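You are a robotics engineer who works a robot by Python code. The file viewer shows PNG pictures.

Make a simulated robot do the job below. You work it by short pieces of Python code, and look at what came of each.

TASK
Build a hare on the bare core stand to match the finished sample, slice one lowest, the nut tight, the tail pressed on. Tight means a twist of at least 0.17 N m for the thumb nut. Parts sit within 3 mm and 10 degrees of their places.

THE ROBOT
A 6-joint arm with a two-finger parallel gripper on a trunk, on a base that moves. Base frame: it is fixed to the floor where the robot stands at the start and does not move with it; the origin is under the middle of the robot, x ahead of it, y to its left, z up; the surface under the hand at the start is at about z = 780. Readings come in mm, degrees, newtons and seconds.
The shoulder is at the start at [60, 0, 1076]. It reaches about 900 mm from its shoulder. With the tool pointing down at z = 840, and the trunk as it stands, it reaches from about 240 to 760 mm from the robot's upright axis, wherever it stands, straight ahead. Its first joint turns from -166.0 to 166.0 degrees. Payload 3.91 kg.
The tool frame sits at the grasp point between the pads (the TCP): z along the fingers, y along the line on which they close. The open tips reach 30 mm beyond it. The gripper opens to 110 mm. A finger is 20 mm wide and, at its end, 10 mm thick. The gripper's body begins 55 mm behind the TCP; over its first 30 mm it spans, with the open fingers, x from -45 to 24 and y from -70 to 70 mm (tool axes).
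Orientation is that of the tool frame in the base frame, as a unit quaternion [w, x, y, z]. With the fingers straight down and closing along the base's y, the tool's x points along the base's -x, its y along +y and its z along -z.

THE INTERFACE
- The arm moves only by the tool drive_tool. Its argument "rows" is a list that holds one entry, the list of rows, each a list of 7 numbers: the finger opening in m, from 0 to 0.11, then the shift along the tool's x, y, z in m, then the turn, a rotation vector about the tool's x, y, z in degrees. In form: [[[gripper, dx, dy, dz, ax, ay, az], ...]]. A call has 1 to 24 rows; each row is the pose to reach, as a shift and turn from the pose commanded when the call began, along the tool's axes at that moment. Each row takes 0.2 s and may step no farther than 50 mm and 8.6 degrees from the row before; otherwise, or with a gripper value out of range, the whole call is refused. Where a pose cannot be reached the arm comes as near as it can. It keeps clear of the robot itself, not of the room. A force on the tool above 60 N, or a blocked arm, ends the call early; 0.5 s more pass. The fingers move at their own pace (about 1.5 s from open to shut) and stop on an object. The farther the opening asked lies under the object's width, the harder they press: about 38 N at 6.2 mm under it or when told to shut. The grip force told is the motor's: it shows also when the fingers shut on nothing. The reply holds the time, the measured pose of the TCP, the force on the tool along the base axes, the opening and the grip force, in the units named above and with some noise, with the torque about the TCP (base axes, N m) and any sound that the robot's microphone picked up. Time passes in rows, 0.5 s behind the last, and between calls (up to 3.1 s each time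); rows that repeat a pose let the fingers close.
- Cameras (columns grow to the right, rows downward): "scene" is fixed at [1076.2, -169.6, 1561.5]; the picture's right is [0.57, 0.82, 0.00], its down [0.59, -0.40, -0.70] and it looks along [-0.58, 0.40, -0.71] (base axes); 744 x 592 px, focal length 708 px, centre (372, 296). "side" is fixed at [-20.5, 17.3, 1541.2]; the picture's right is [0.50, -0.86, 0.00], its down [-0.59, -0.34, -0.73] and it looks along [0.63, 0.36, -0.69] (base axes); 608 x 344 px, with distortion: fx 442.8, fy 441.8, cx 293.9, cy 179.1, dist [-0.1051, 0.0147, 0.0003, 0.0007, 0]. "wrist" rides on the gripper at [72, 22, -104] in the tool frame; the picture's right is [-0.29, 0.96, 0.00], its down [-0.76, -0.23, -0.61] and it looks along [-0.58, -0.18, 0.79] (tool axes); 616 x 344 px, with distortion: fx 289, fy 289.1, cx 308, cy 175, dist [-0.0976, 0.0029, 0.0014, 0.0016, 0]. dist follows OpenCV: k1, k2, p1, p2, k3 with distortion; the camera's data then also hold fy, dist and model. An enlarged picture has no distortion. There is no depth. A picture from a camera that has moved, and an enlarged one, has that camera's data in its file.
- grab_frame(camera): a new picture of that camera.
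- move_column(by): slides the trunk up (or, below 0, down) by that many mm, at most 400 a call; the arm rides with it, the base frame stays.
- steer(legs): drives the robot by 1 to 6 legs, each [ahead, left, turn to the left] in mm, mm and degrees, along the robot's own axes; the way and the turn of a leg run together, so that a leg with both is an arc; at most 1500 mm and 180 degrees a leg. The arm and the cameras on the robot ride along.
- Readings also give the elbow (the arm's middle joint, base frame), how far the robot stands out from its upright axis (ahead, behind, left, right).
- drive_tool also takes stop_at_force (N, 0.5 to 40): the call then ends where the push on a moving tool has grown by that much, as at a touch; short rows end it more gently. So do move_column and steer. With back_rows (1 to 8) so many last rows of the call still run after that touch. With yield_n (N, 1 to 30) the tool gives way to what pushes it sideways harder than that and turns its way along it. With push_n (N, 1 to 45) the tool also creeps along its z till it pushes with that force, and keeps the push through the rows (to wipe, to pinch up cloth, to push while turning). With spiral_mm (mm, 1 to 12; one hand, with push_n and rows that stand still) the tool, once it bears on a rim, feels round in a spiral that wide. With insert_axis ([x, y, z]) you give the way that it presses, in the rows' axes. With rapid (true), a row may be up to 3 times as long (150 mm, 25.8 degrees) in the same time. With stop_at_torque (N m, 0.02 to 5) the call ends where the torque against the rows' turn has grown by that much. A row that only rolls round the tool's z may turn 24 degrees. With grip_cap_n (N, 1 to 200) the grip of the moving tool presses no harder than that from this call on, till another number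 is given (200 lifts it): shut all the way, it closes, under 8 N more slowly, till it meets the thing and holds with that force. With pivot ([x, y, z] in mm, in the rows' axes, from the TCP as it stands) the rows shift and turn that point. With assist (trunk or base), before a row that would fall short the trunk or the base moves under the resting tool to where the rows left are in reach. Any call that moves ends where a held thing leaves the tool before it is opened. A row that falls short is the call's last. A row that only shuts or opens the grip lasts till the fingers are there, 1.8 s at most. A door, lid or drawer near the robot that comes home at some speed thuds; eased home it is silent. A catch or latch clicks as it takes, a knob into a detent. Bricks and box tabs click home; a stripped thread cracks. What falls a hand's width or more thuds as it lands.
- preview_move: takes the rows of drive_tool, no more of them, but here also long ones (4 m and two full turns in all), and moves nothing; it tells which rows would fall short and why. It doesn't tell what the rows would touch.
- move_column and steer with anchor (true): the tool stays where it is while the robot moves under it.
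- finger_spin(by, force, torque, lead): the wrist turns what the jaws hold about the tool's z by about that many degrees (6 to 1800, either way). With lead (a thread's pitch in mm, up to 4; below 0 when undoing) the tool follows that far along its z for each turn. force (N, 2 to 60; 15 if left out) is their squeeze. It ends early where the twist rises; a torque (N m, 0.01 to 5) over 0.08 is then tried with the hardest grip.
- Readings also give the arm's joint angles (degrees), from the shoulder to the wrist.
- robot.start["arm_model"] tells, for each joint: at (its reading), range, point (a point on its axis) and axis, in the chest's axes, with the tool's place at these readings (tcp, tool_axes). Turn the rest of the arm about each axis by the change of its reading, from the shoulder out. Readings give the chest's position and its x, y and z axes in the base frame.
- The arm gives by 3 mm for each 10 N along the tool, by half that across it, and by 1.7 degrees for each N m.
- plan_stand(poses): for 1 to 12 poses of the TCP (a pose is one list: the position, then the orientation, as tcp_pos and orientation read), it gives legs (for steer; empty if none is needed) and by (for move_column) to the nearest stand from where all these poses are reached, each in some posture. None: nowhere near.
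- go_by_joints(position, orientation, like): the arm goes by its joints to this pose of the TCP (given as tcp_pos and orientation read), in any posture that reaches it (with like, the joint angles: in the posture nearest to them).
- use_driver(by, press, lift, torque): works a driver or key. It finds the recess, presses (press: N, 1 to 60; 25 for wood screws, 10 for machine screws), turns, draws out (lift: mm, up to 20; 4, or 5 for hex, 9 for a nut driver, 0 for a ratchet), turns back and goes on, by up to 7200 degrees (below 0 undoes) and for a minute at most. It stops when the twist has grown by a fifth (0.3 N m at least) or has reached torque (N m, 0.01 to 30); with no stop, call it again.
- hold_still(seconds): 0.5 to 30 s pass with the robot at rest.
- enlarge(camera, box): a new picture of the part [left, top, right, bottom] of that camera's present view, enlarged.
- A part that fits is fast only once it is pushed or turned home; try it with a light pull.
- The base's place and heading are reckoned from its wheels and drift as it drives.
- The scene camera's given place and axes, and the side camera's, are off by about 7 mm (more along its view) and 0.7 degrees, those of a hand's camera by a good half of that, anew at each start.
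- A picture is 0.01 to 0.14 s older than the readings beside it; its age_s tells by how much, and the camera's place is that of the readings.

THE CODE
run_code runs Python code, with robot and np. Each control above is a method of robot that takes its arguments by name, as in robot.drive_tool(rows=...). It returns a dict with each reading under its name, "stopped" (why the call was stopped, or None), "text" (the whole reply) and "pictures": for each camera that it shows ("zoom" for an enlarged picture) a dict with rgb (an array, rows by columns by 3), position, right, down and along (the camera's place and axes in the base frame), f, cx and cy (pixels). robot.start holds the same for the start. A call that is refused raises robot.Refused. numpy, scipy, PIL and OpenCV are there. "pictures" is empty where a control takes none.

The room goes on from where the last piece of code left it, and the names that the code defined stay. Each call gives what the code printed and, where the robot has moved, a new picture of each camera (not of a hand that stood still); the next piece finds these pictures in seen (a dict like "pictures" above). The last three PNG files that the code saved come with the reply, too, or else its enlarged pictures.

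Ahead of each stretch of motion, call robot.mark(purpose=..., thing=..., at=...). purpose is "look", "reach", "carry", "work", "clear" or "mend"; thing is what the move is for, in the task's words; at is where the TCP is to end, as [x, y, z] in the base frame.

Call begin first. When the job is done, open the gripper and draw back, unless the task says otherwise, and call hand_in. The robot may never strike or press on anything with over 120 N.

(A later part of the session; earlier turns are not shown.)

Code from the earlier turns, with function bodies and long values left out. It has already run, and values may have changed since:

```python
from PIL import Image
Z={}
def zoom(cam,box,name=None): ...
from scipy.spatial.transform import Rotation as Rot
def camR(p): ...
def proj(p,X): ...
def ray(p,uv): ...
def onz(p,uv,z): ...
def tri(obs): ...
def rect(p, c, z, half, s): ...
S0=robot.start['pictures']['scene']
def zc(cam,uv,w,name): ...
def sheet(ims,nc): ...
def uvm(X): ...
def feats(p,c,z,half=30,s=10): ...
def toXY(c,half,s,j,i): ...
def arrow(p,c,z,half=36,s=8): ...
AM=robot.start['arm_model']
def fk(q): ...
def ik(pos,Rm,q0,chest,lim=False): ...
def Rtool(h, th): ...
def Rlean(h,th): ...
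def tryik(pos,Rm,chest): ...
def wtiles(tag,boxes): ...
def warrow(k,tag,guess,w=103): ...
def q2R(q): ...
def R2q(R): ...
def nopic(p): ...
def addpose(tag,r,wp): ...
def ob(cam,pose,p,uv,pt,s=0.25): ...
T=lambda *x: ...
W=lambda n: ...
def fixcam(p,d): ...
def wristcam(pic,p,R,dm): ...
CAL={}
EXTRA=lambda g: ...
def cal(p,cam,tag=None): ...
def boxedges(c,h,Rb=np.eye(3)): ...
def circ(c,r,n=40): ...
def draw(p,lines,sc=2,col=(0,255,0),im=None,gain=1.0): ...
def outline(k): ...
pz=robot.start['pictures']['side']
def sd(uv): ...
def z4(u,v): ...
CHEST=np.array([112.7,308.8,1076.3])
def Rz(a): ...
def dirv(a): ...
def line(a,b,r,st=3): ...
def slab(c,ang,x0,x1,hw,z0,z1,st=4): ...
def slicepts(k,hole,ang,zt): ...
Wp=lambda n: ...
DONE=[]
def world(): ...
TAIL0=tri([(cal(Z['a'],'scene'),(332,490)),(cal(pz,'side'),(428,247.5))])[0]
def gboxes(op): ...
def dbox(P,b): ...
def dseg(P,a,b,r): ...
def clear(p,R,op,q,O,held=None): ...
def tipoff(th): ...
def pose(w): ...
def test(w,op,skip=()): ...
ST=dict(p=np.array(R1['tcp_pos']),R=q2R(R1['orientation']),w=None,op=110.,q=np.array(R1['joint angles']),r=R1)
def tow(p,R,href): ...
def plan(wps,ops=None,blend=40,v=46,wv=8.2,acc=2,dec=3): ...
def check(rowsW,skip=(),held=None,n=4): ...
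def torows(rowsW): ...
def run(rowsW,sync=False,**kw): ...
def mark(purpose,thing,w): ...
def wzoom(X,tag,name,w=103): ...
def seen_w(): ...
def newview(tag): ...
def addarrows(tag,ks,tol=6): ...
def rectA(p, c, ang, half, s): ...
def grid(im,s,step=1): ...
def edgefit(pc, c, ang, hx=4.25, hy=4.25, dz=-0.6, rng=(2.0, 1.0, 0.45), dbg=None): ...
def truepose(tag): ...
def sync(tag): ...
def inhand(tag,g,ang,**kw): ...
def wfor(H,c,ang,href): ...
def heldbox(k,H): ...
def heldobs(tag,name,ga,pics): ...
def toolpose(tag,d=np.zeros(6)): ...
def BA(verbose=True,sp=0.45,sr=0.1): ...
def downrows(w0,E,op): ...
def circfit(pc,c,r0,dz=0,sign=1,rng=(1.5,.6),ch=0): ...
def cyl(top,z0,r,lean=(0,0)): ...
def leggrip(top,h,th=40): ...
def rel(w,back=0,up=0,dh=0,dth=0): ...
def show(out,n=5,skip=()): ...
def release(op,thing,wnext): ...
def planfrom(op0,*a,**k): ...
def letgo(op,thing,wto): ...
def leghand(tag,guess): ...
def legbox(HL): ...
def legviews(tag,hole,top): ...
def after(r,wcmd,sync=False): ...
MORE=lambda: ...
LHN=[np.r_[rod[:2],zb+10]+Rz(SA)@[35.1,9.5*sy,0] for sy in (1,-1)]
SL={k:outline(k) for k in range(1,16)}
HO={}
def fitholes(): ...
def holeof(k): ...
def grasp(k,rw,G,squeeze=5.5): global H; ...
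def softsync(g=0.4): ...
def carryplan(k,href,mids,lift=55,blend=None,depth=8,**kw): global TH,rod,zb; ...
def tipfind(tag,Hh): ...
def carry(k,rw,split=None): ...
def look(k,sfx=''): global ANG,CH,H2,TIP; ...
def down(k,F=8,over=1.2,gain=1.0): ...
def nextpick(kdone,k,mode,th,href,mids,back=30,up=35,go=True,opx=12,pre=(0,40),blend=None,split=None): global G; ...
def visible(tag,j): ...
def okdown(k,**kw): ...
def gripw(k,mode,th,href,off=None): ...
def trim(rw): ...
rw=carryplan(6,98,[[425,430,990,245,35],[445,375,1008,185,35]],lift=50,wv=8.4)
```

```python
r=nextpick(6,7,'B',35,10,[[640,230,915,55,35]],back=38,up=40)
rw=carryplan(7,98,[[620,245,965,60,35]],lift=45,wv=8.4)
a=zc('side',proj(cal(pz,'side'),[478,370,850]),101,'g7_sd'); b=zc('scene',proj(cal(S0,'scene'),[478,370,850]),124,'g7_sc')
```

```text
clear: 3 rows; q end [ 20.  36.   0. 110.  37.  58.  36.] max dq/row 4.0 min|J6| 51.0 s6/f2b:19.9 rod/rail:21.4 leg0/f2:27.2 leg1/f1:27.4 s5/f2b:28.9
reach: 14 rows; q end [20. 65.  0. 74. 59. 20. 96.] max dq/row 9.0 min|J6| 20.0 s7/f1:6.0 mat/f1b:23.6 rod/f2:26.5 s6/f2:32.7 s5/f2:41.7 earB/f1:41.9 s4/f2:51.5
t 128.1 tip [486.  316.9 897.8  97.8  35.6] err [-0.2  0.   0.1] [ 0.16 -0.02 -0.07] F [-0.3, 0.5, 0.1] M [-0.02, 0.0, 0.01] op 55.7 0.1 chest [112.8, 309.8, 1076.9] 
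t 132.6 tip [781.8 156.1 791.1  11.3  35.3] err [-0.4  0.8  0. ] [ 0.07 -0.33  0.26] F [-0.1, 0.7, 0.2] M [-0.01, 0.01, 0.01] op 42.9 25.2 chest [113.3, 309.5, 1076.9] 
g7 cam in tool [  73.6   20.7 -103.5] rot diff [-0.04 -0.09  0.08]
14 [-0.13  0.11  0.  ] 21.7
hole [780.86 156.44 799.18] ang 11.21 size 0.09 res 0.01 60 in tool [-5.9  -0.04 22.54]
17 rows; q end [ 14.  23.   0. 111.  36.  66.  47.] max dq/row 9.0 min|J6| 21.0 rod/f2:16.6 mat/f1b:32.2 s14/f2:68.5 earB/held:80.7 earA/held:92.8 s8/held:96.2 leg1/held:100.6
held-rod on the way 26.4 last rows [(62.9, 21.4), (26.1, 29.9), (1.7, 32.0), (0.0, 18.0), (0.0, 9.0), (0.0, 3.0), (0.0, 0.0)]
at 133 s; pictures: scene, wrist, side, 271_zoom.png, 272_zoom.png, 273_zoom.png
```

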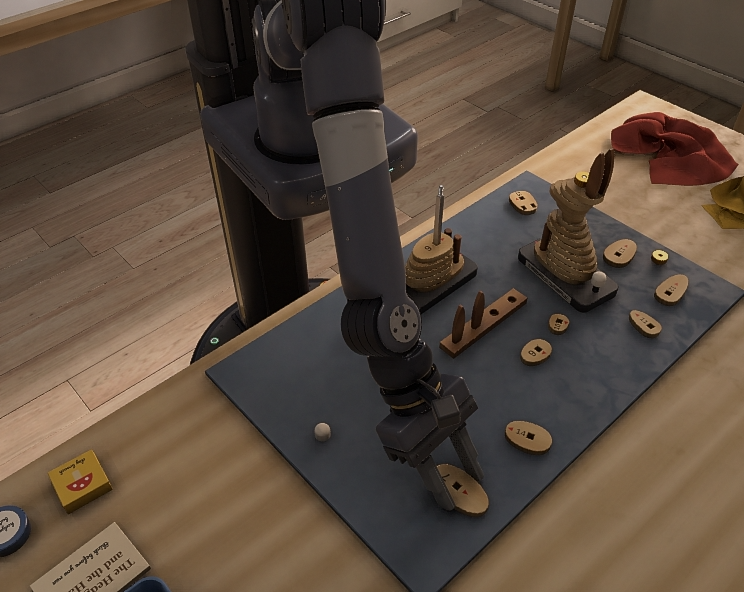

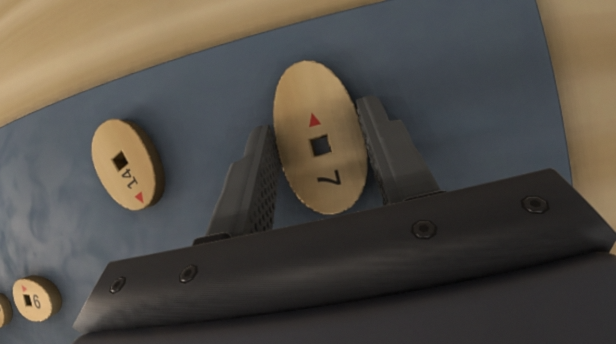

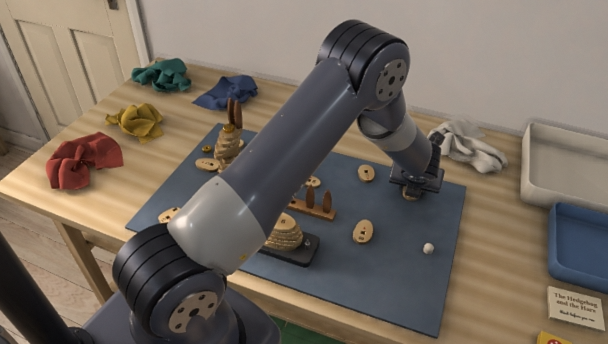

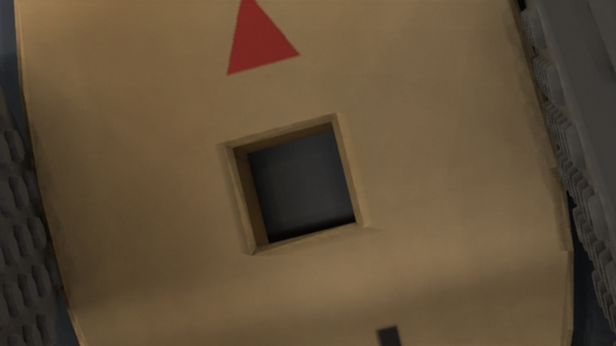

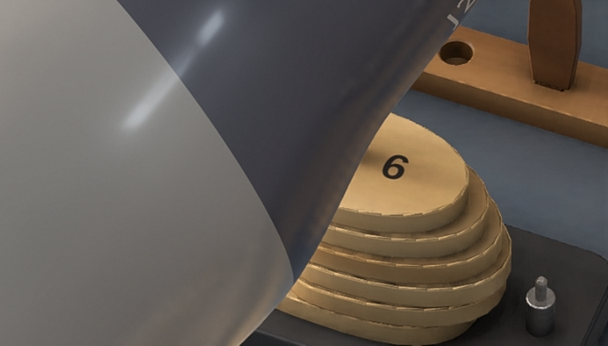

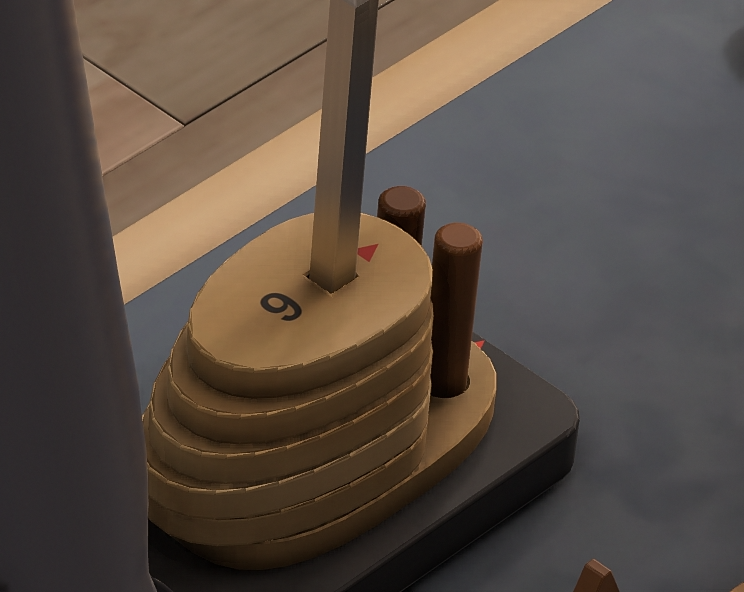

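```python
pc=cal(Z['g7_sc'],'scene')
for uv,h in (((402,199),LHN[0]),((458,236),LHN[1])):
    print([ (z,(onz(pc,uv,z)-h)[:2].round(1)) for z in (864,865,866,867)])
carry(7,rw); r=okdown(7,over=1.4,gain=0.75)
```

```text
[(864, array([-1.4,  1.2])), (865, array([-0.5,  0.4])), (866, array([ 0.4, -0.4])), (867, array([ 1.3, -1.2]))]
[(864, array([-1.1,  1.2])), (865, array([-0.2,  0.4])), (866, array([ 0.6, -0.4])), (867, array([ 1.5, -1.2]))]
t 137.1 tip [480.4 355.5 971.8  97.9  35.2] err [-0.3  0.7  1.5] [-0.15  0.02 -0.11] F [0.4, 0.0, 0.4] M [0.01, 0.03, -0.05] op 42.9 24.7 chest [112.6, 309.9, 1076.9] 
t7 cam in tool [  73.5   21.8 -102.6] rot diff [-0.03 -0.01 -0.04]
9 [-0.32  0.27  0.  ] 21.2
10 [-0.28  0.39  0.  ] 21.2
hole [480.25 354.9  979.92] ang 97.4 size 0.11 res 0.032 48 in tool [-6.   -0.01 22.47]
tip [480.19 354.22 970.77] score 174 seen 1.00 tip-hole [-0.06 -0.67 -9.15]
15 rows; q end [ 14.  40.   0. 113.  43.  51.  33.] max dq/row 2.0 min|J6| 51.0 rod/f1:13.4 leg1/f1:19.6 leg0/f2:20.2 s6/f1b:20.7 s5/f2b:30.7
t 142.7 tip [481.5 354.8 868.3  98.5  35.1] err [0.9 0.5 2.2] [-0.2   0.08 -0.05] F [-1.0, -0.8, 1.9] M [-0.02, 0.0, 0.02] op 42.9 24.5 chest [112.6, 309.7, 1076.9] stopped in row 15: the force on the tool changed by as much as was ask
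slice top [481.7 353.8 876.8] wanted 877.2
at 143 s; pictures: scene, wrist, side, o1.png
```

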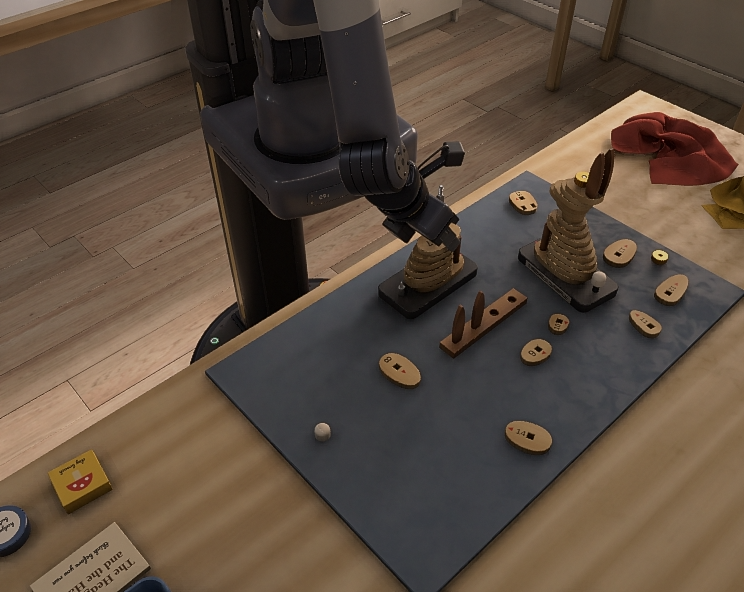

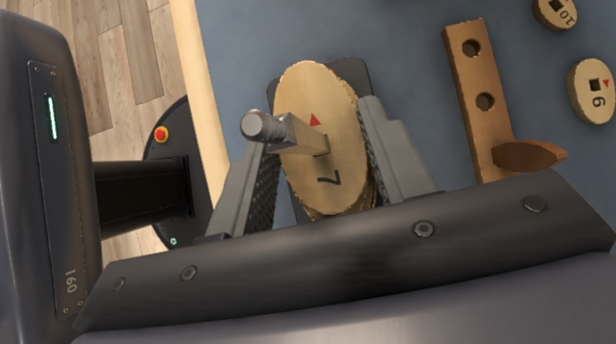

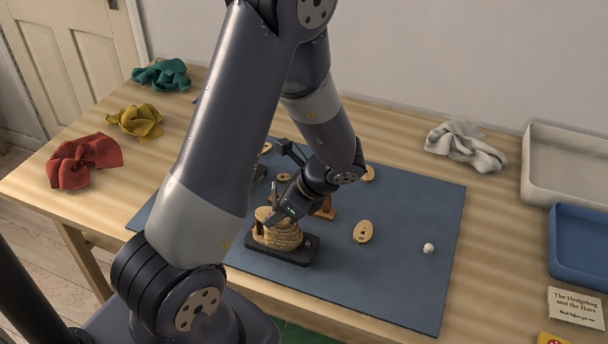

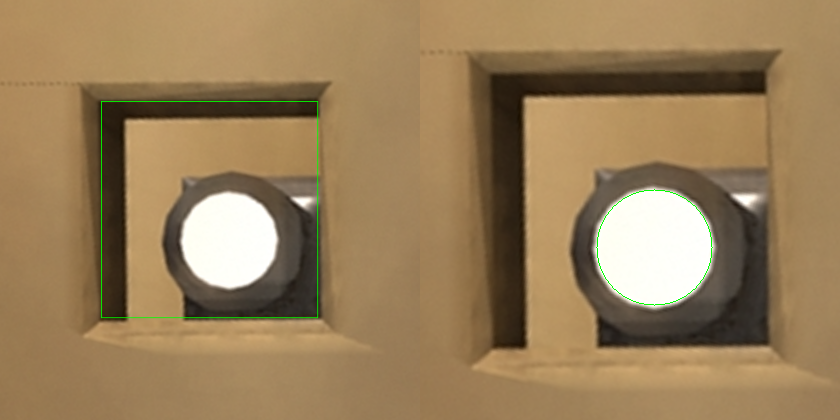

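```python
if 7 not in DONE: DONE.append(7)
BA(0); rod=Wp('rod'); zb=Wp('sarrow')[2]; print(rod,zb,CAL['zt'],np.round(CAL['wrist'],2))
for k,mode,ths in ((8,'F',(35,)),(9,'B',(15,20)),(10,'F',(15,25)),(11,'B',(0,10,15)),(12,'B',(0,15,25,35)),(12,'F',(15,25)),(13,'B',(0,)),(13,'F',(15,30)),(14,'B',(0,15)),(15,'B',(0,10)),(15,'F',(15,))):
    for th in ths:
        print(k,mode,end=' '); test(gripw(k,mode,th,180),SL[k]['w']+12,skip=(f's{k}','mat')+tuple(f's{j}' for j in range(8,k)))
nextpick(7,8,'F',35,190,[[540,245,925,135,35]],back=38,up=35,go=False)
```

```text
rms 0.152 worst [('side', 'w1', ('T', (-10, 55, 30)), 0.99), ('wrist', 'w2', ('W', 'earB'), 0.41), ('side', 'w1', ('S', (1, -2)), 0.38), ('side', 'w1', ('S', (1, -1)), 0.37)]
[480.75076122 354.06128354 970.90051168] 807.2789814255708 [np.float64(799.2629610177985)] [-4.85  2.18  7.7  -0.14 -0.03 -0.1 ]
8 F [594. 203. 791. 191.  35.] [  9.  68.   0.  65. -11.  81. -14.] earB/rail:29.5 rack/f1b:33.4 stand/f1:57.3 earA/rail:66.8 pin/f1:89.6
9 B [680. 384. 791. 275.  15.] [-14.  61.   0.  74. -20.  49. -67.] earA/rail:35.8 rack/f1b:37.8 sample/fore:40.0 s10/f1b:41.5 earB/f1:66.9
9 B [680. 384. 791. 275.  20.] [-16.  62.   0.  73. -25.  52. -62.] sample/fore:23.3 rack/f1b:37.6 s10/f1b:39.1 earA/rail:41.7 earB/f1:67.2
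10 F [658. 446. 791. 121.  15.] [-10.  61.   0.  74.  18.  52.  57.] sample/f1:12.0 rack/f2:24.7 earA/rail:48.5 s11/f1:71.3 earB/body:82.1
10 F [658. 446. 791. 121.  25.] [-6. 64.  0. 70. 26. 60. 49.] sample/f1:13.0 rack/f2:24.8 earA/rail:42.0 earB/body:70.5 s11/f1:71.8
11 B [738. 548. 791. 178.   0.] [-23.  72.   0.  48.   0.  61.  25.] sample/fore:9.7 s12/f1:29.3 s13/f1b:108.8 nut/f1b:112.6 rack/rail:144.1
11 B [738. 548. 791. 178.  10.] [-22.  77.   0.  36.   4.  76.  23.] sample/fore:15.5 s12/f1:26.4 s13/f1:102.7 nut/f1:109.3 rack/f2:142.9
11 B [738. 548. 791. 178.  15.] [-21.  81.   0.  29.   6.  84.  22.] sample/fore:9.5 s12/f1:26.2 s13/f1:101.5 nut/f1:108.5 rack/f2:141.8
12 B [709. 624. 791. 101.   0.] [-30.  73.   0.  45.   0.  62. 109.] sample/fore:9.4 nut/f2:42.8 s13/f2b:45.7 rack/rail:177.2 rod/fore:185.5
12 B [709. 624. 791. 101.  15.] [-26.  72.   0.  50.  18.  56.  95.] sample/fore:-4.7 nut/f2:34.2 s13/f2:45.6 rack/rail:165.7 rod/fore:168.5
12 B [709. 624. 791. 101.  25.] [-22.  72.   0.  52.  30.  55.  84.] sample/fore:-1.2 nut/f2:35.7 s13/f2:45.6 rack/rail:153.2 rod/fore:153.9
12 B [709. 624. 791. 101.  35.] [-19.  73.   0.  53.  43.  57.  73.] sample/fore:7.5 nut/f2:37.8 s13/f2:45.8 rack/body:139.0 rod/fore:139.8
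12 F [709. 624. 791. 281.  15.] [-35.  77.   0.  37. -14.  72. -61.] sample/fore:30.2 s13/f1b:45.5 nut/f1b:47.9 rack/f1:178.3 rod/fore:201.1
12 F [709. 624. 791. 281.  25.] [-38.  82.   0.  30. -23.  81. -58.] sample/fore:39.9 nut/f1b:43.1 s13/f1b:44.1 rack/f1:179.2 rod/fore:206.7
13 B [606. 628. 791. 102.   0.] [-36.  62.   0.  70.   0.  48. 114.] nut/f1:18.5 sample/fore:20.9 s15/f2b:120.6 rack/motor:159.3 stand/rail:190.9
13 F [606. 628. 791. 282.  15.] [-41.  66.   0.  63. -15.  59. -52.] sample/cam:12.2 nut/f2:26.3 s15/f1b:120.5 rack/f1:164.2 stand/f1:192.1
13 F [606. 628. 791. 282.  30.] [-46.  72.   0.  54. -26.  74. -45.] nut/f2b:20.1 sample/f1:37.6 s15/f1b:120.3 rack/f1:166.1 stand/f1:193.6
14 B [779. 277. 791. 210.   0.] [  3.  71.   0.  50.  -0.  59. -33.] earB/cam:97.7 earA/cam:118.9 rack/f1b:130.5 rod/fore:157.5 sample/fore:187.1
14 B [779. 277. 791. 210.  15.] [  1.  79.   0.  33.  -8.  81. -29.] earB/cam:123.5 rack/f1:124.7 earA/rail:135.8 rod/fore:143.5 sample/fore:167.9
15 B [413. 600. 791. 165.   0.] [-50.  49.   0. 105.   0.  27.  66.] sample/motor:85.7 stand/rail:147.1 s7/body:150.7 leg0/rail:152.9 s1/rail:154.5
15 B [413. 600. 791. 165.  10.] [-46.  50.   0. 102.  16.  34.  48.] sample/wrist:68.9 stand/rail:143.1 s7/body:145.7 leg0/body:148.4 s1/rail:149.9
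15 F [413. 600. 791. 345.  15.] [-58.  48.   0. 108. -38.  24. -72.] sample/cam:69.5 stand/f1b:149.8 s7/rail:159.2 leg0/rail:160.8 s1/f1b:162.1
clear: 3 rows; q end [ 19.  35.   0. 110.  36.  59.  37.] max dq/row 4.0 min|J6| 53.0 s7/f2b:20.1 rod/f2:20.4 s6/f2b:28.9 leg0/f2:31.6 leg1/f1:31.8
reach: 14 rows; q end [  9.  68.   0.  65. -11.  81. -14.] max dq/row 6.0 min|J6| 61.0 s8/f2:6.0 mat/f1b:23.6 earB/rail:29.5 rod/f2:31.0 s7/f2:33.0 rack/f1b:33.4 s6/f2:39.6
at 143 s; pictures: none, as the robot has not moved
```

```python
fitholes_=fitholes
import io,contextlib
with contextlib.redirect_stdout(io.StringIO()):
    SL.update({k:outline(k) for k in range(8,16)}); zt=CAL['zt'][0]; fitholes()
r=nextpick(7,8,'F',35,190,[[540,245,925,135,35]],back=38,up=35)
rw=carryplan(8,278,[[545,255,975,218,35]],lift=60,wv=8.4)
```

```text
clear: 3 rows; q end [ 19.  35.   0. 110.  36.  59.  37.] max dq/row 4.0 min|J6| 53.0 s7/f2b:20.1 rod/f2:20.4 s6/f2b:28.9 leg0/f2:31.6 leg1/f1:31.8
reach: 14 rows; q end [  9.  68.   0.  65. -11.  81. -14.] max dq/row 6.0 min|J6| 61.0 s8/f2:6.0 mat/f1b:23.6 earB/rail:29.5 rod/f2:31.0 s7/f2:33.0 rack/f1b:33.4 s6/f2:39.7
t 143.7 tip [486.7 316.6 904.4  98.6  35.2] err [-0.3 -0.6  1.1] [0.06 0.19 0.02] F [0.1, -0.5, 0.2] M [-0.02, -0.05, 0.03] op 53.7 0.0 chest [112.8, 309.7, 1076.9] 
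t 148.0 tip [595.8 203.3 789.9 190.6  35.2] err [ 1.7  0.1 -1.2] [ 0.21  0.21 -0.04] F [-0.7, 1.3, 1.8] M [-0.02, 0.1, -0.05] op 38.8 23.5 chest [113.3, 309.9, 1076.9] 
g8 cam in tool [  74.5   22.4 -104.1] rot diff [-0.04  0.09 -0.03]
hole [593.98 202.95 799.26] ang 10.79 size 0.1 res 0.014 44 in tool [-3.42  0.01 23.14]
17 rows; q end [-31.  24.   0. 110. -36.  66. -46.] max dq/row 7.0 min|J6| 66.0 rod/f1:14.6 mat/f1b:32.1 earB/rail:32.2 rack/f1b:44.7 stand/f1:65.0 earA/rail:68.9 pin/held:89.3
held-rod on the way 24.4 last rows [(28.4, 28.8), (12.0, 32.9), (1.1, 32.6), (0.0, 18.0), (0.0, 9.0), (0.0, 3.0), (0.0, 0.0)]
at 148 s; pictures: scene, wrist, side, 285_zoom.png
```

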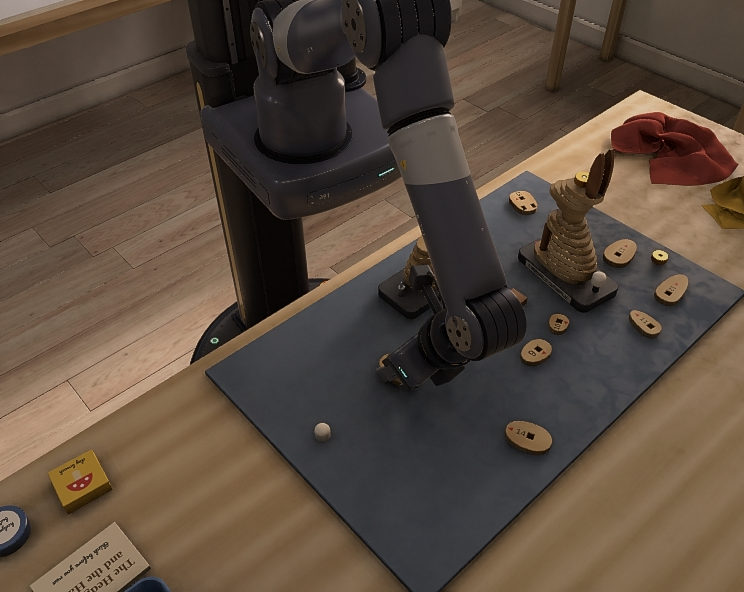

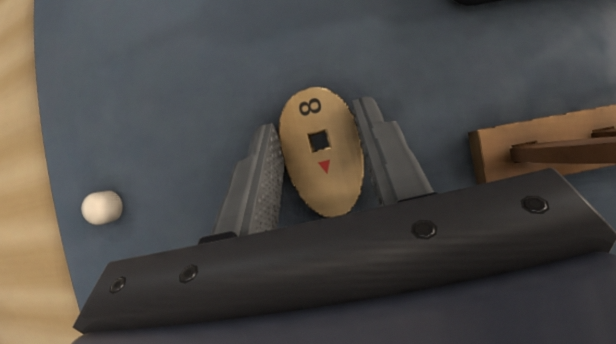

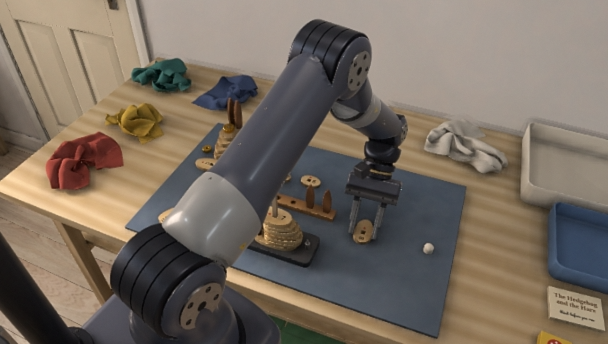

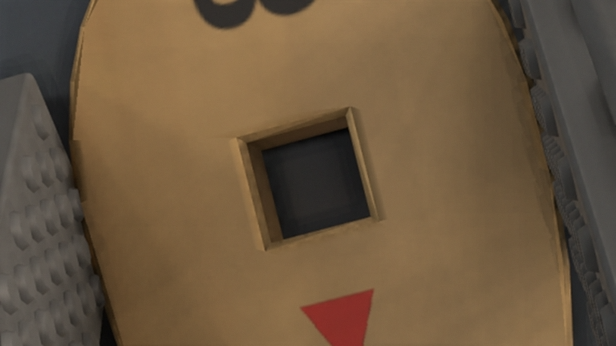

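```python
wzoom(TAIL0,'g8','g8_tail')
carry(8,rw); r=okdown(8,over=1.2,gain=0.75)
```

```text
t 151.6 tip [479.8 355.7 968.9 277.9  35.2] err [-0.8  0.3 -0.6] [-0.01  0.04  0.09] F [0.7, -0.6, -0.8] M [0.0, -0.02, -0.01] op 38.8 22.8 chest [112.6, 309.3, 1075.6] 
t8 cam in tool [  72.6   23.7 -105.5] rot diff [-0.01  0.03  0.02]
9 [-0.01 -0.02  0.  ] 20.9
14 [-0.08  0.11  0.  ] 20.7
hole [479.67 354.55 978.25] ang 97.81 size 0.13 res 0.034 51 in tool [-3.48  0.08 23.1 ]
tip [480.81 354.32 970.9 ] score 187 seen 1.00 tip-hole [ 1.14 -0.23 -7.35]
14 rows; q end [-31.  38.   0. 113. -42.  53. -35.] max dq/row 2.0 min|J6| 53.0 rod/f1:10.6 s7/f1b:21.8 leg0/f1:31.0 leg1/f2:31.3 s6/f1b:31.8
t 156.2 tip [480.2 355.1 877.1 277.9  35.2] err [-1.2 -0.2 -0.2] [-0.01  0.04 -0.06] F [0.9, -0.7, 2.5] M [-0.11, -0.03, 0.03] op 38.8 23.5 chest [112.6, 309.4, 1075.7] 
slice top [480.3 353.8 886.5] wanted 887.3
at 156 s; pictures: scene, wrist, side, o1.png
```

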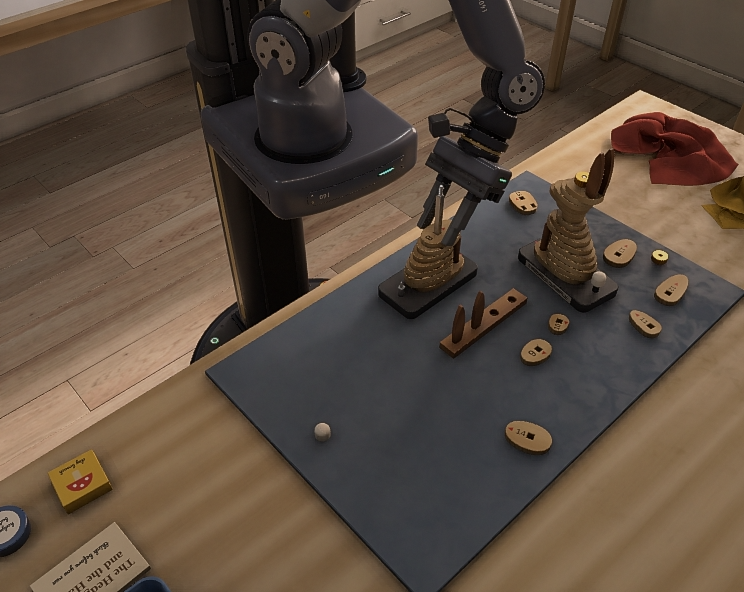

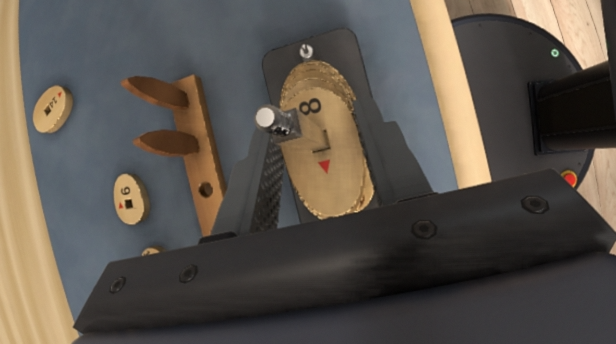

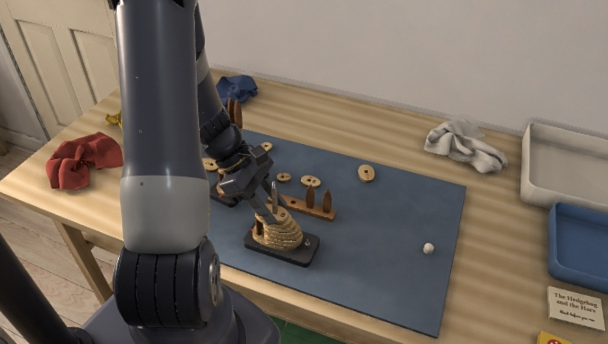

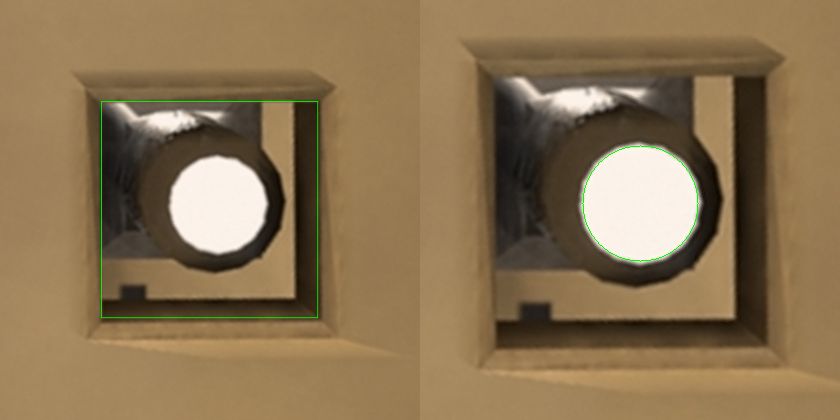

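```python
def gripw(k,mode,th,href,off=None):
    c,a=HO[k]; s=SL[k]
    if off is None: off=0.5*(s['xw']-s['xh'])
    h=a+(0 if mode=='B' else 180); h=href+(h-href+180)%360-180
    sh=0 if th>=30 else (3.5 if th>=12 else 0)
    return np.r_[c[:2]+off*dirv(a)[:2]-sh*dirv(h)[:2],CAL['zt'][0]-10+1.8,h,th]
nextpick(8,9,'B',20,275,[[540,375,925,277,14],[640,380,905,276,14]],back=30,up=28,go=False,blend=[50,50,26])
test([*(rod[:2]-3.5*dirv(98)[:2]),zb+81.8,98,20],44,skip=(('f1','rod'),('f2','rod'),('f1b','rod'),('f2b','rod'),'s8'))
```

```text
clear: 3 rows; q end [-35.  34.   0. 110. -37.  59. -37.] max dq/row 3.0 min|J6| 54.0 s8/f1b:17.8 rod/f1:18.3 s7/f1b:26.7 leg0/f1:31.2 leg1/f2:31.8
reach: 9 rows; q end [-17.  62.   0.  73. -25.  52. -62.] max dq/row 12.0 min|J6| 52.0 rod/f1:-0.6 s9/f2:6.0 sample/fore:18.4 s8/f1:20.6 mat/f1b:27.4 earA/f1:29.0 s7/f1:30.6
[481. 351. 889.  98.  20.] [  5.  30.   0. 116.  29.  43.  54.] rod/rail:8.6 s7/f2:11.8 s6/f2:21.8 s5/f2:31.8 leg1/f1:35.0
at 156 s; pictures: none, as the robot has not moved
```

```python
nextpick(8,9,'B',20,275,[[535,402,930,277,16],[640,388,905,276,12]],back=44,up=36,go=False,blend=[40,50,26])
```

```text
clear: 3 rows; q end [-37.  34.   0. 109. -35.  62. -37.] max dq/row 4.0 min|J6| 54.0 rod/f1:18.3 s8/f1b:19.3 s7/f1b:28.1 leg0/f1:30.3 leg1/f2:30.9
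reach: 9 rows; q end [-17.  62.   0.  73. -25.  52. -62.] max dq/row 11.0 min|J6| 52.0 s9/f2:6.0 sample/fore:18.4 rod/f1:19.2 mat/f1b:27.4 s8/f1:30.4 earA/f1:32.6 s10/f1b:36.1
at 156 s; pictures: none, as the robot has not moved
```

```python
def fkall(q):
    R=np.eye(3); t=np.zeros(3); pts=[]; ax=[]
    for i in range(7):
        P=np.array(AM['point'][i]); pts.append(R@P+t); a=np.array(AM['axis'][i]); ax.append(R@a)
        if np.linalg.norm(a)<.5: continue
        Ri=Rot.from_rotvec(a/np.linalg.norm(a)*np.radians(q[i]-AM['at'][i])).as_matrix()
        t=t+R@(P-Ri@P); R=R@Ri
    return np.array(pts)+CHEST+[1.4,0.6,-1.0],np.array(ax)
def circ3(c,n,r):
    n=n/np.linalg.norm(n); a=np.cross(n,[0.3,0.2,1]); a/=np.linalg.norm(a); b=np.cross(n,a)
    return np.array([c+r*(np.cos(t)*a+np.sin(t)*b) for t in np.linspace(0,2*np.pi,40)])
J,AX=fkall(ST['q'])
L=[circ3(J[5]+s*AX[5],AX[5],38) for s in(-38,38)]+[circ3(J[5]-s*AX[4],AX[4],40) for s in(50,120,200)]+[circ3(J[5]+s*AX[6],AX[6],38) for s in(50,80)]
p=zoom('scene',[400,0,620,175],'wr'); Image.fromarray(draw(cal(p,'scene'),L,gain=1.8)).save('o1.png')
```

```text
at 156 s; pictures: o1.png
```

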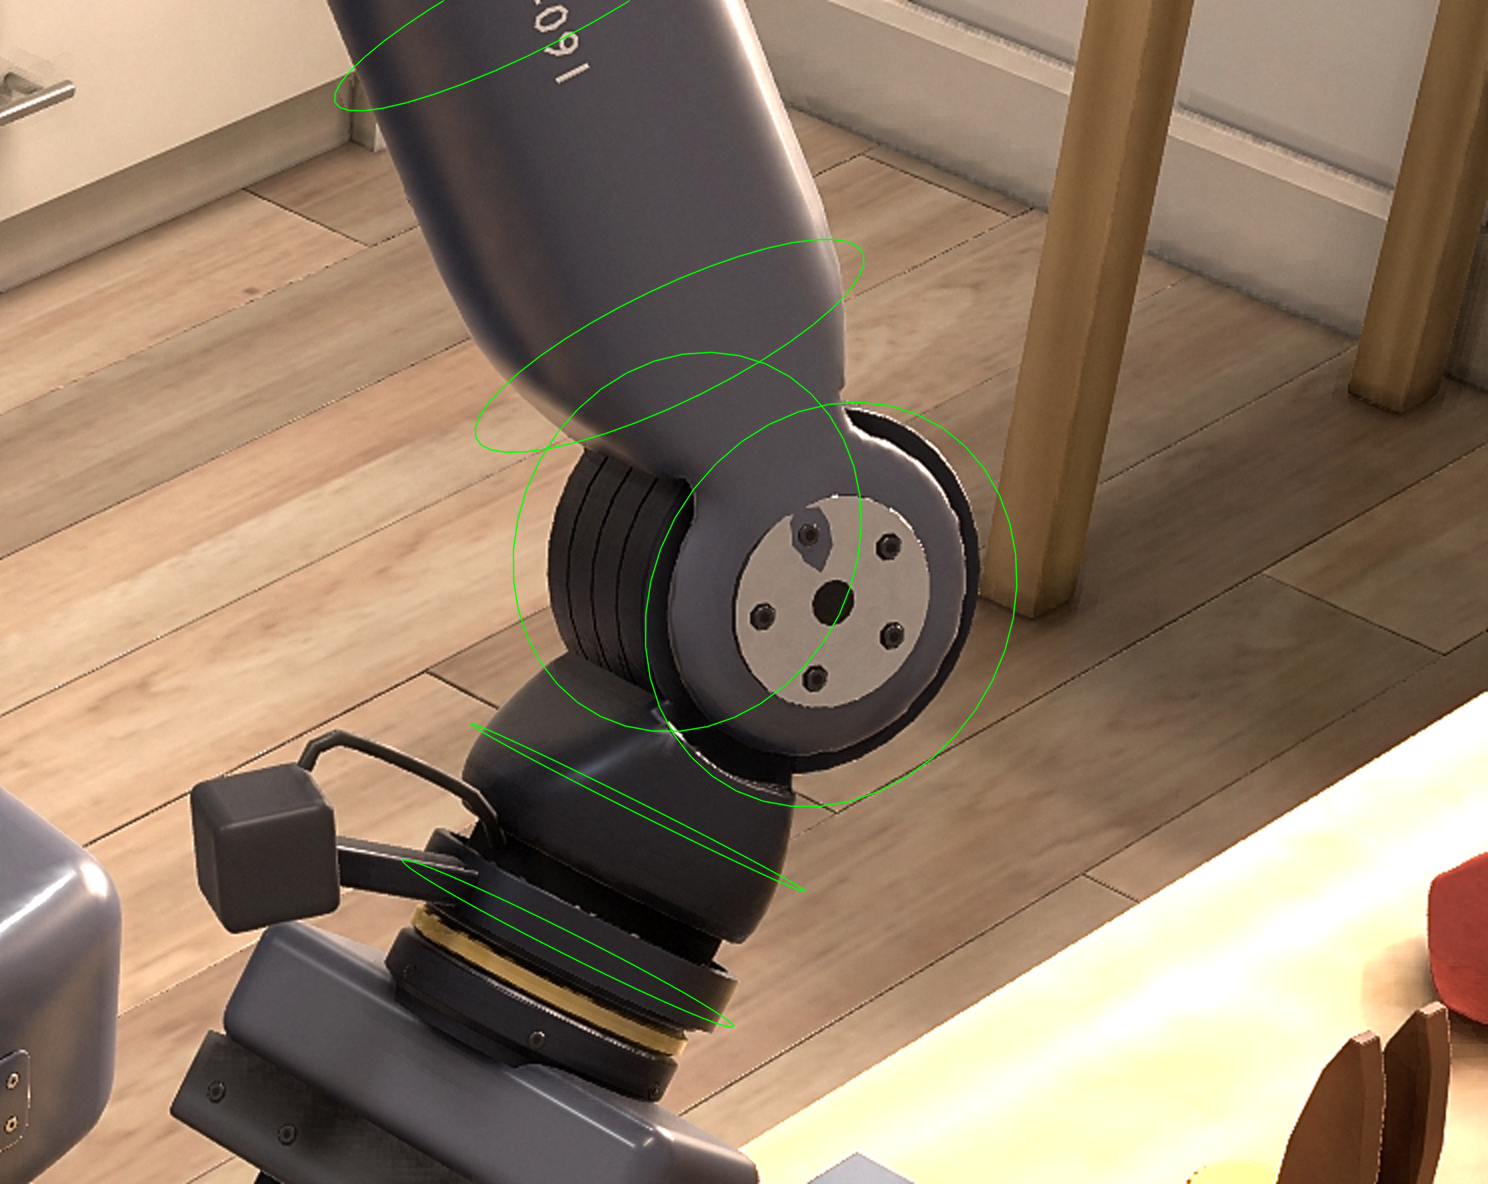

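```python
r=nextpick(8,9,'B',20,275,[[535,402,930,277,16],[640,388,905,276,12]],back=44,up=36,blend=[40,50,26])
rw=carryplan(9,98,[[620,350,960,225,20],[535,335,1003,160,20]],lift=40,wv=8.5,blend=[25,150,150,20])
```

```text
clear: 3 rows; q end [-37.  34.   0. 109. -35.  62. -37.] max dq/row 4.0 min|J6| 54.0 rod/f1:18.3 s8/f1b:19.3 s7/f1b:28.1 leg0/f1:30.3 leg1/f2:30.9
reach: 9 rows; q end [-17.  62.   0.  73. -25.  52. -62.] max dq/row 11.0 min|J6| 52.0 s9/f2:6.0 sample/fore:18.4 rod/f1:19.2 mat/f1b:27.4 s8/f1:30.4 earA/f1:32.6 s10/f1b:36.1
t 157.6 tip [474.  399.4 913.6 277.9  35.3] err [-1.2  0.6  0.3] [-0.09  0.11 -0.09] F [-0.3, -0.3, 0.3] M [-0.03, 0.01, 0.0] op 49.7 0.2 chest [112.6, 309.4, 1075.6] 
t 161.3 tip [679.5 387.9 791.  275.2  20.1] err [-0.1  0.6 -0.1] [-0.06 -0.07  0.16] F [0.3, -0.4, 0.3] M [0.0, -0.01, 0.02] op 32.8 22.7 chest [114.1, 309.5, 1076.1] 
g9 cam in tool [  71.    22.6 -105.9] rot diff [-0.16  0.13  0.01]
hole [679.67 384.69 799.26] ang -84.97 size 0.12 res 0.025 48 in tool [-3.73  0.01 23.37]
27 rows; q end [  5.  18.   0. 112.  23.  57.  63.] max dq/row 7.0 min|J6| 53.0 rod/f1:11.8 sample/fore:20.5 s10/held:23.9 earA/held:28.6 mat/f1b:36.4 rack/f1:47.6 earB/held:48.2
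held-rod on the way 30.7 last rows [(13.1, 35.2), (5.6, 35.7), (0.5, 32.8), (0.0, 18.0), (0.0, 9.0), (0.0, 3.0), (0.0, 0.0)]
at 161 s; pictures: scene, wrist, side, 299_zoom.png
```

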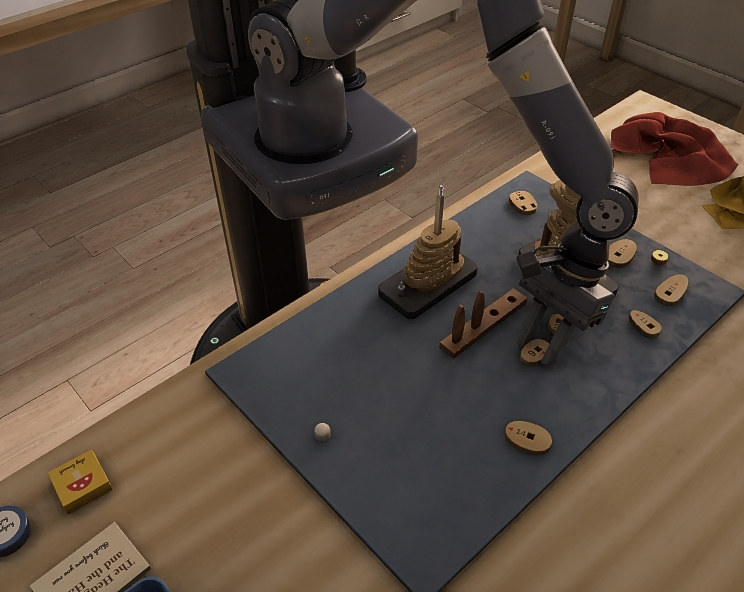

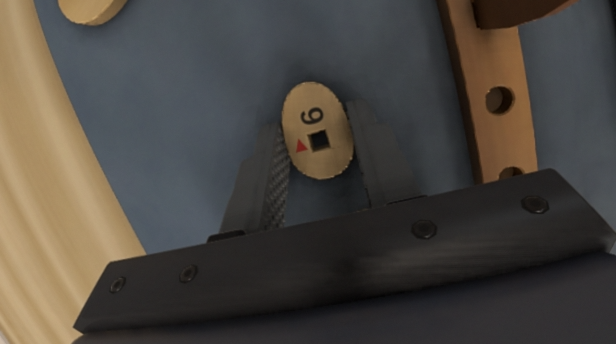

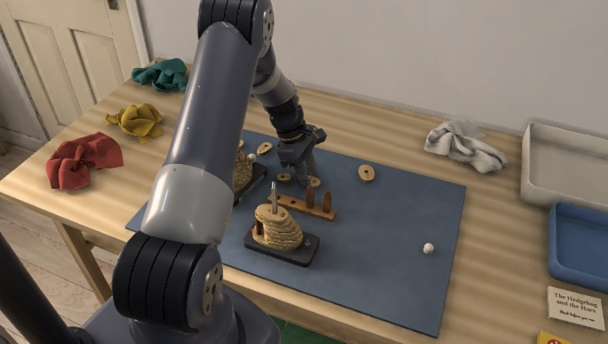

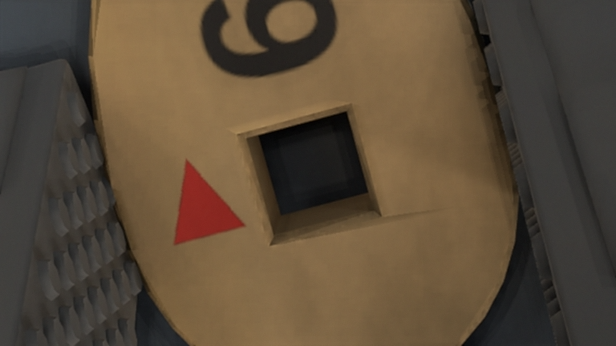

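```python
def outl(k,c,ang,z):
    s=SL[k]; x=s['xs']-s['xh']; w=s['wd']/2
    P=np.r_[np.c_[x,w],[[s['front']-s['xh'],0]],np.c_[x[::-1],-w[::-1]],[[s['back']-s['xh'],0]],np.c_[x[:1],w[:1]]]
    return np.c_[P,np.zeros(len(P))]@Rz(ang).T+[c[0],c[1],z]
sn=onz(cal(Z['s1'],'scene'),(445,222),rod[2]); sa=onz(cal(Z['s3'],'side'),(213,273),zb); SANG=np.degrees(np.arctan2(*(sa-sn)[[1,0]])); print(sn,sa,SANG)
L=[outl(k,sn,SANG,zb+10*k) for k in range(1,16)]
a=zoom('side',[195,90,275,205],'samp_sd')
L2=[outl(k,sn,SANG,zb+10*k) for k in range(8,16)]
Image.fromarray(draw(cal(Z['s1'],'scene'),L2,gain=1.5)).save('o1.png')
print(a['rgb'].shape)
```

```text
[576.61337963 531.45815791 970.90051168] [520.62214911 532.56955357 807.27898143] 178.86285908269798
(346, 608, 3)
at 161 s; pictures: o1.png
```

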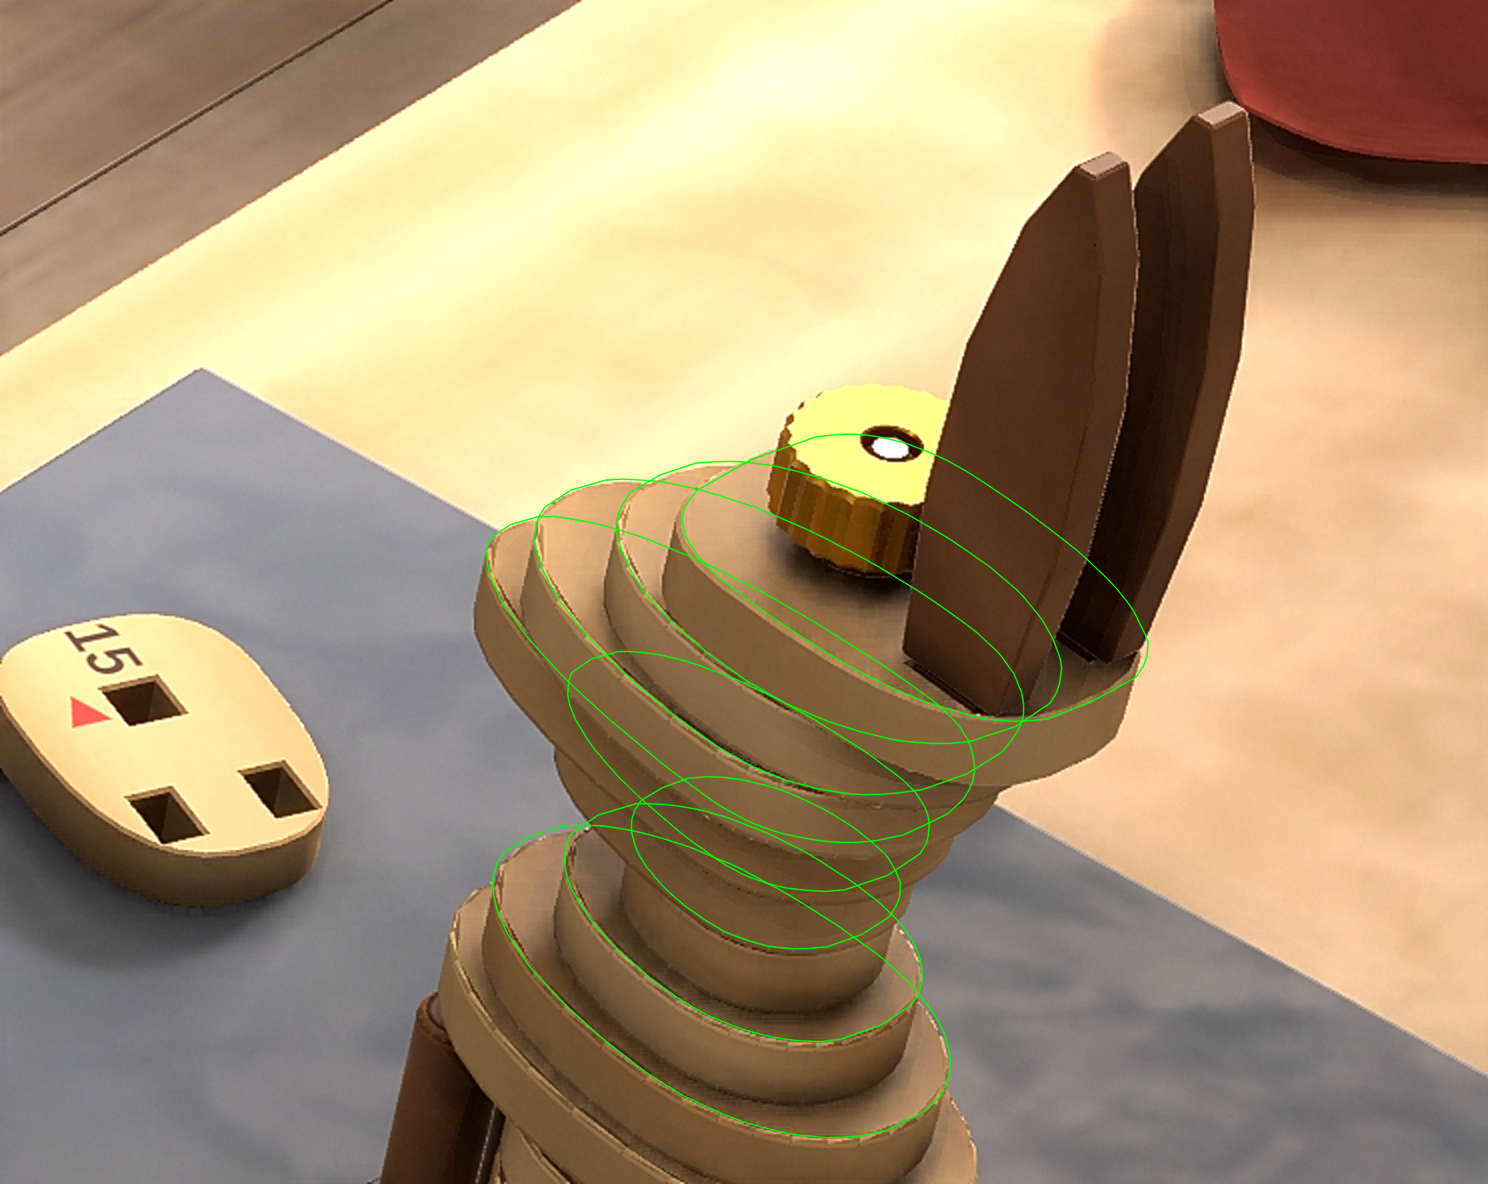

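```python
_world=world
def world():
    O=_world(); sm=[slab(sn,SANG,-84,61,40,0,zb)]
    for k in range(1,16): sm.append(slicepts(k,sn,SANG,zb+10*k))
    for sy in(-9.3,9.3):
        e=sn+Rz(SANG)@[-26,sy,0]; sm+=[line([*e[:2],955],[*e[:2],1008],10),line([*e[:2],1008],[*e[:2],1024],6)]
    t=sn+Rz(SANG)@[-70,0,0]; sm+=[line([*t[:2],810],[*t[:2],835],11),line([*sn[:2],960],[*sn[:2],964],12)]
    O['sample']=np.concatenate(sm); return O
print(tri([(cal(Z['s1'],'scene'),(551,82)),(cal(pz,'side'),(238,99.5))]),tri([(cal(Z['s1'],'scene'),(611,57)),(cal(pz,'side'),(231,97))]))
carry(9,rw); r=okdown(9,over=1.2,gain=0.75)
```

```text
(array([ 603.78918646,  518.50319145, 1029.51526154]), [0.003197280220052341, 0.00319728021961045]) (array([ 604.27186566,  536.99932909, 1029.34753703]), [0.20595145917137236, 0.20595145917178018])
t 162.4 tip [664.4 378.8 863.  262.7  19.8] err [-0.8  0.3  0.4] [ 0.18 -0.39 -0.09] F [-0.2, 0.7, -0.7] M [-0.03, -0.02, 0.02] op 32.8 22.3 chest [114.0, 309.5, 1076.1] 
t 167.4 tip [480.1 350.  970.4  98.3  20.2] err [-1.2 -0.6 -0.1] [ 0.13 -0.14  0.19] F [0.2, -0.6, -0.4] M [0.0, 0.01, 0.0] op 32.8 23.5 chest [113.4, 308.7, 1075.7] 
t9 cam in tool [  73.5   20.8 -104.7] rot diff [-0.01  0.08 -0.  ]
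hole [479.04 353.87 978.71] ang 97.5 size 0.12 res 0.047 56 in tool [-3.67 -0.01 23.39]
tip [480.16 354.55 970.9 ] score 63 seen 1.00 tip-hole [ 1.12  0.68 -7.81]
13 rows; q end [  5.  30.   0. 115.  29.  43.  53.] max dq/row 2.0 min|J6| 43.0 rod/rail:7.4 s8/f1b:26.2 leg1/f1:32.2 leg0/f2:32.3 s7/f1b:36.2
t 171.7 tip [480.7 349.8 887.4  98.3  20.1] err [-1.5 -1.2 -0.5] [ 0.06 -0.23 -0.29] F [1.7, 0.7, 0.8] M [-0.01, -0.1, -0.02] op 32.8 23.0 chest [113.6, 308.7, 1075.7] 
slice top [480.1 353.5 895.8] wanted 897.3
at 172 s; pictures: scene, wrist, side, o1.png
```

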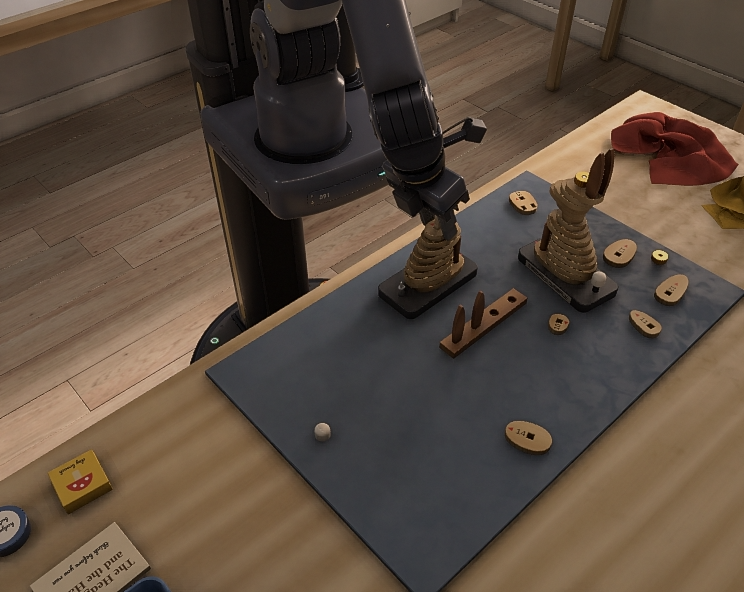

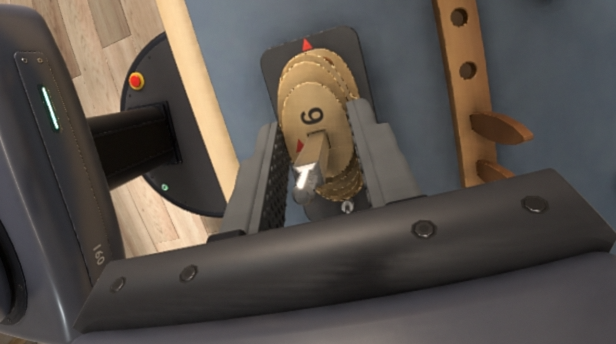

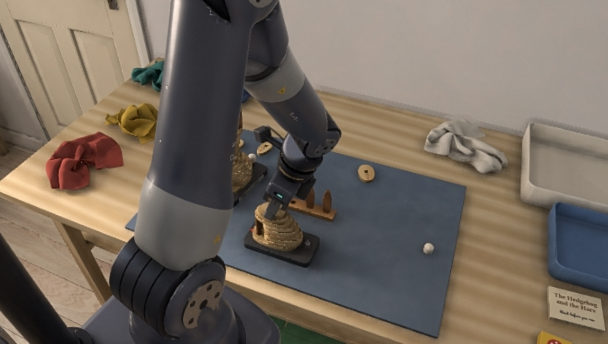

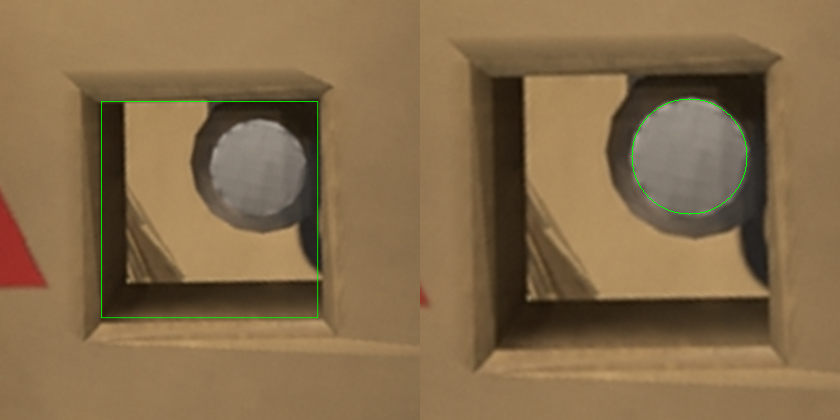

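```python
def world():
    O=_world(); c=np.array([576.7,528.7]); sm=[slab(c,178.5,-84,61,40,0,zb)]
    for k in range(1,16): sm.append(slicepts(k,c,178.5,zb+10*k))
    for e in([603.8,518.5],[604.3,537.0]): sm+=[line([*e,955],[*e,1008],10),line([*e,1008],[*e,1025],6)]
    sm+=[line([647,527,810],[647,527,835],11),line([*c,960],[*c,964],12)]
    O['sample']=np.concatenate(sm); return O
nextpick(9,10,'F',20,120,[[560,325,925,105,20],[650,415,870,118,20]],back=46,up=34,go=False,blend=[60,60,26],opx=11)
```

```text
clear: 3 rows; q end [ 13.  26.   0. 112.  24.  52.  52.] max dq/row 4.0 min|J6| 45.0 rod/rail:15.1 s9/f2b:24.6 s8/f2b:32.4 s7/f2b:41.7 leg0/f2:42.1
reach: 9 rows; q end [-8. 63.  0. 71. 22. 56. 53.] max dq/row 8.0 min|J6| 53.0 s10/f1:5.5 sample/f1:18.3 rod/f2:22.7 rack/f2:26.1 mat/f1b:27.4 s9/f2:33.2 earA/f2:34.7
at 172 s; pictures: none, as the robot has not moved
```

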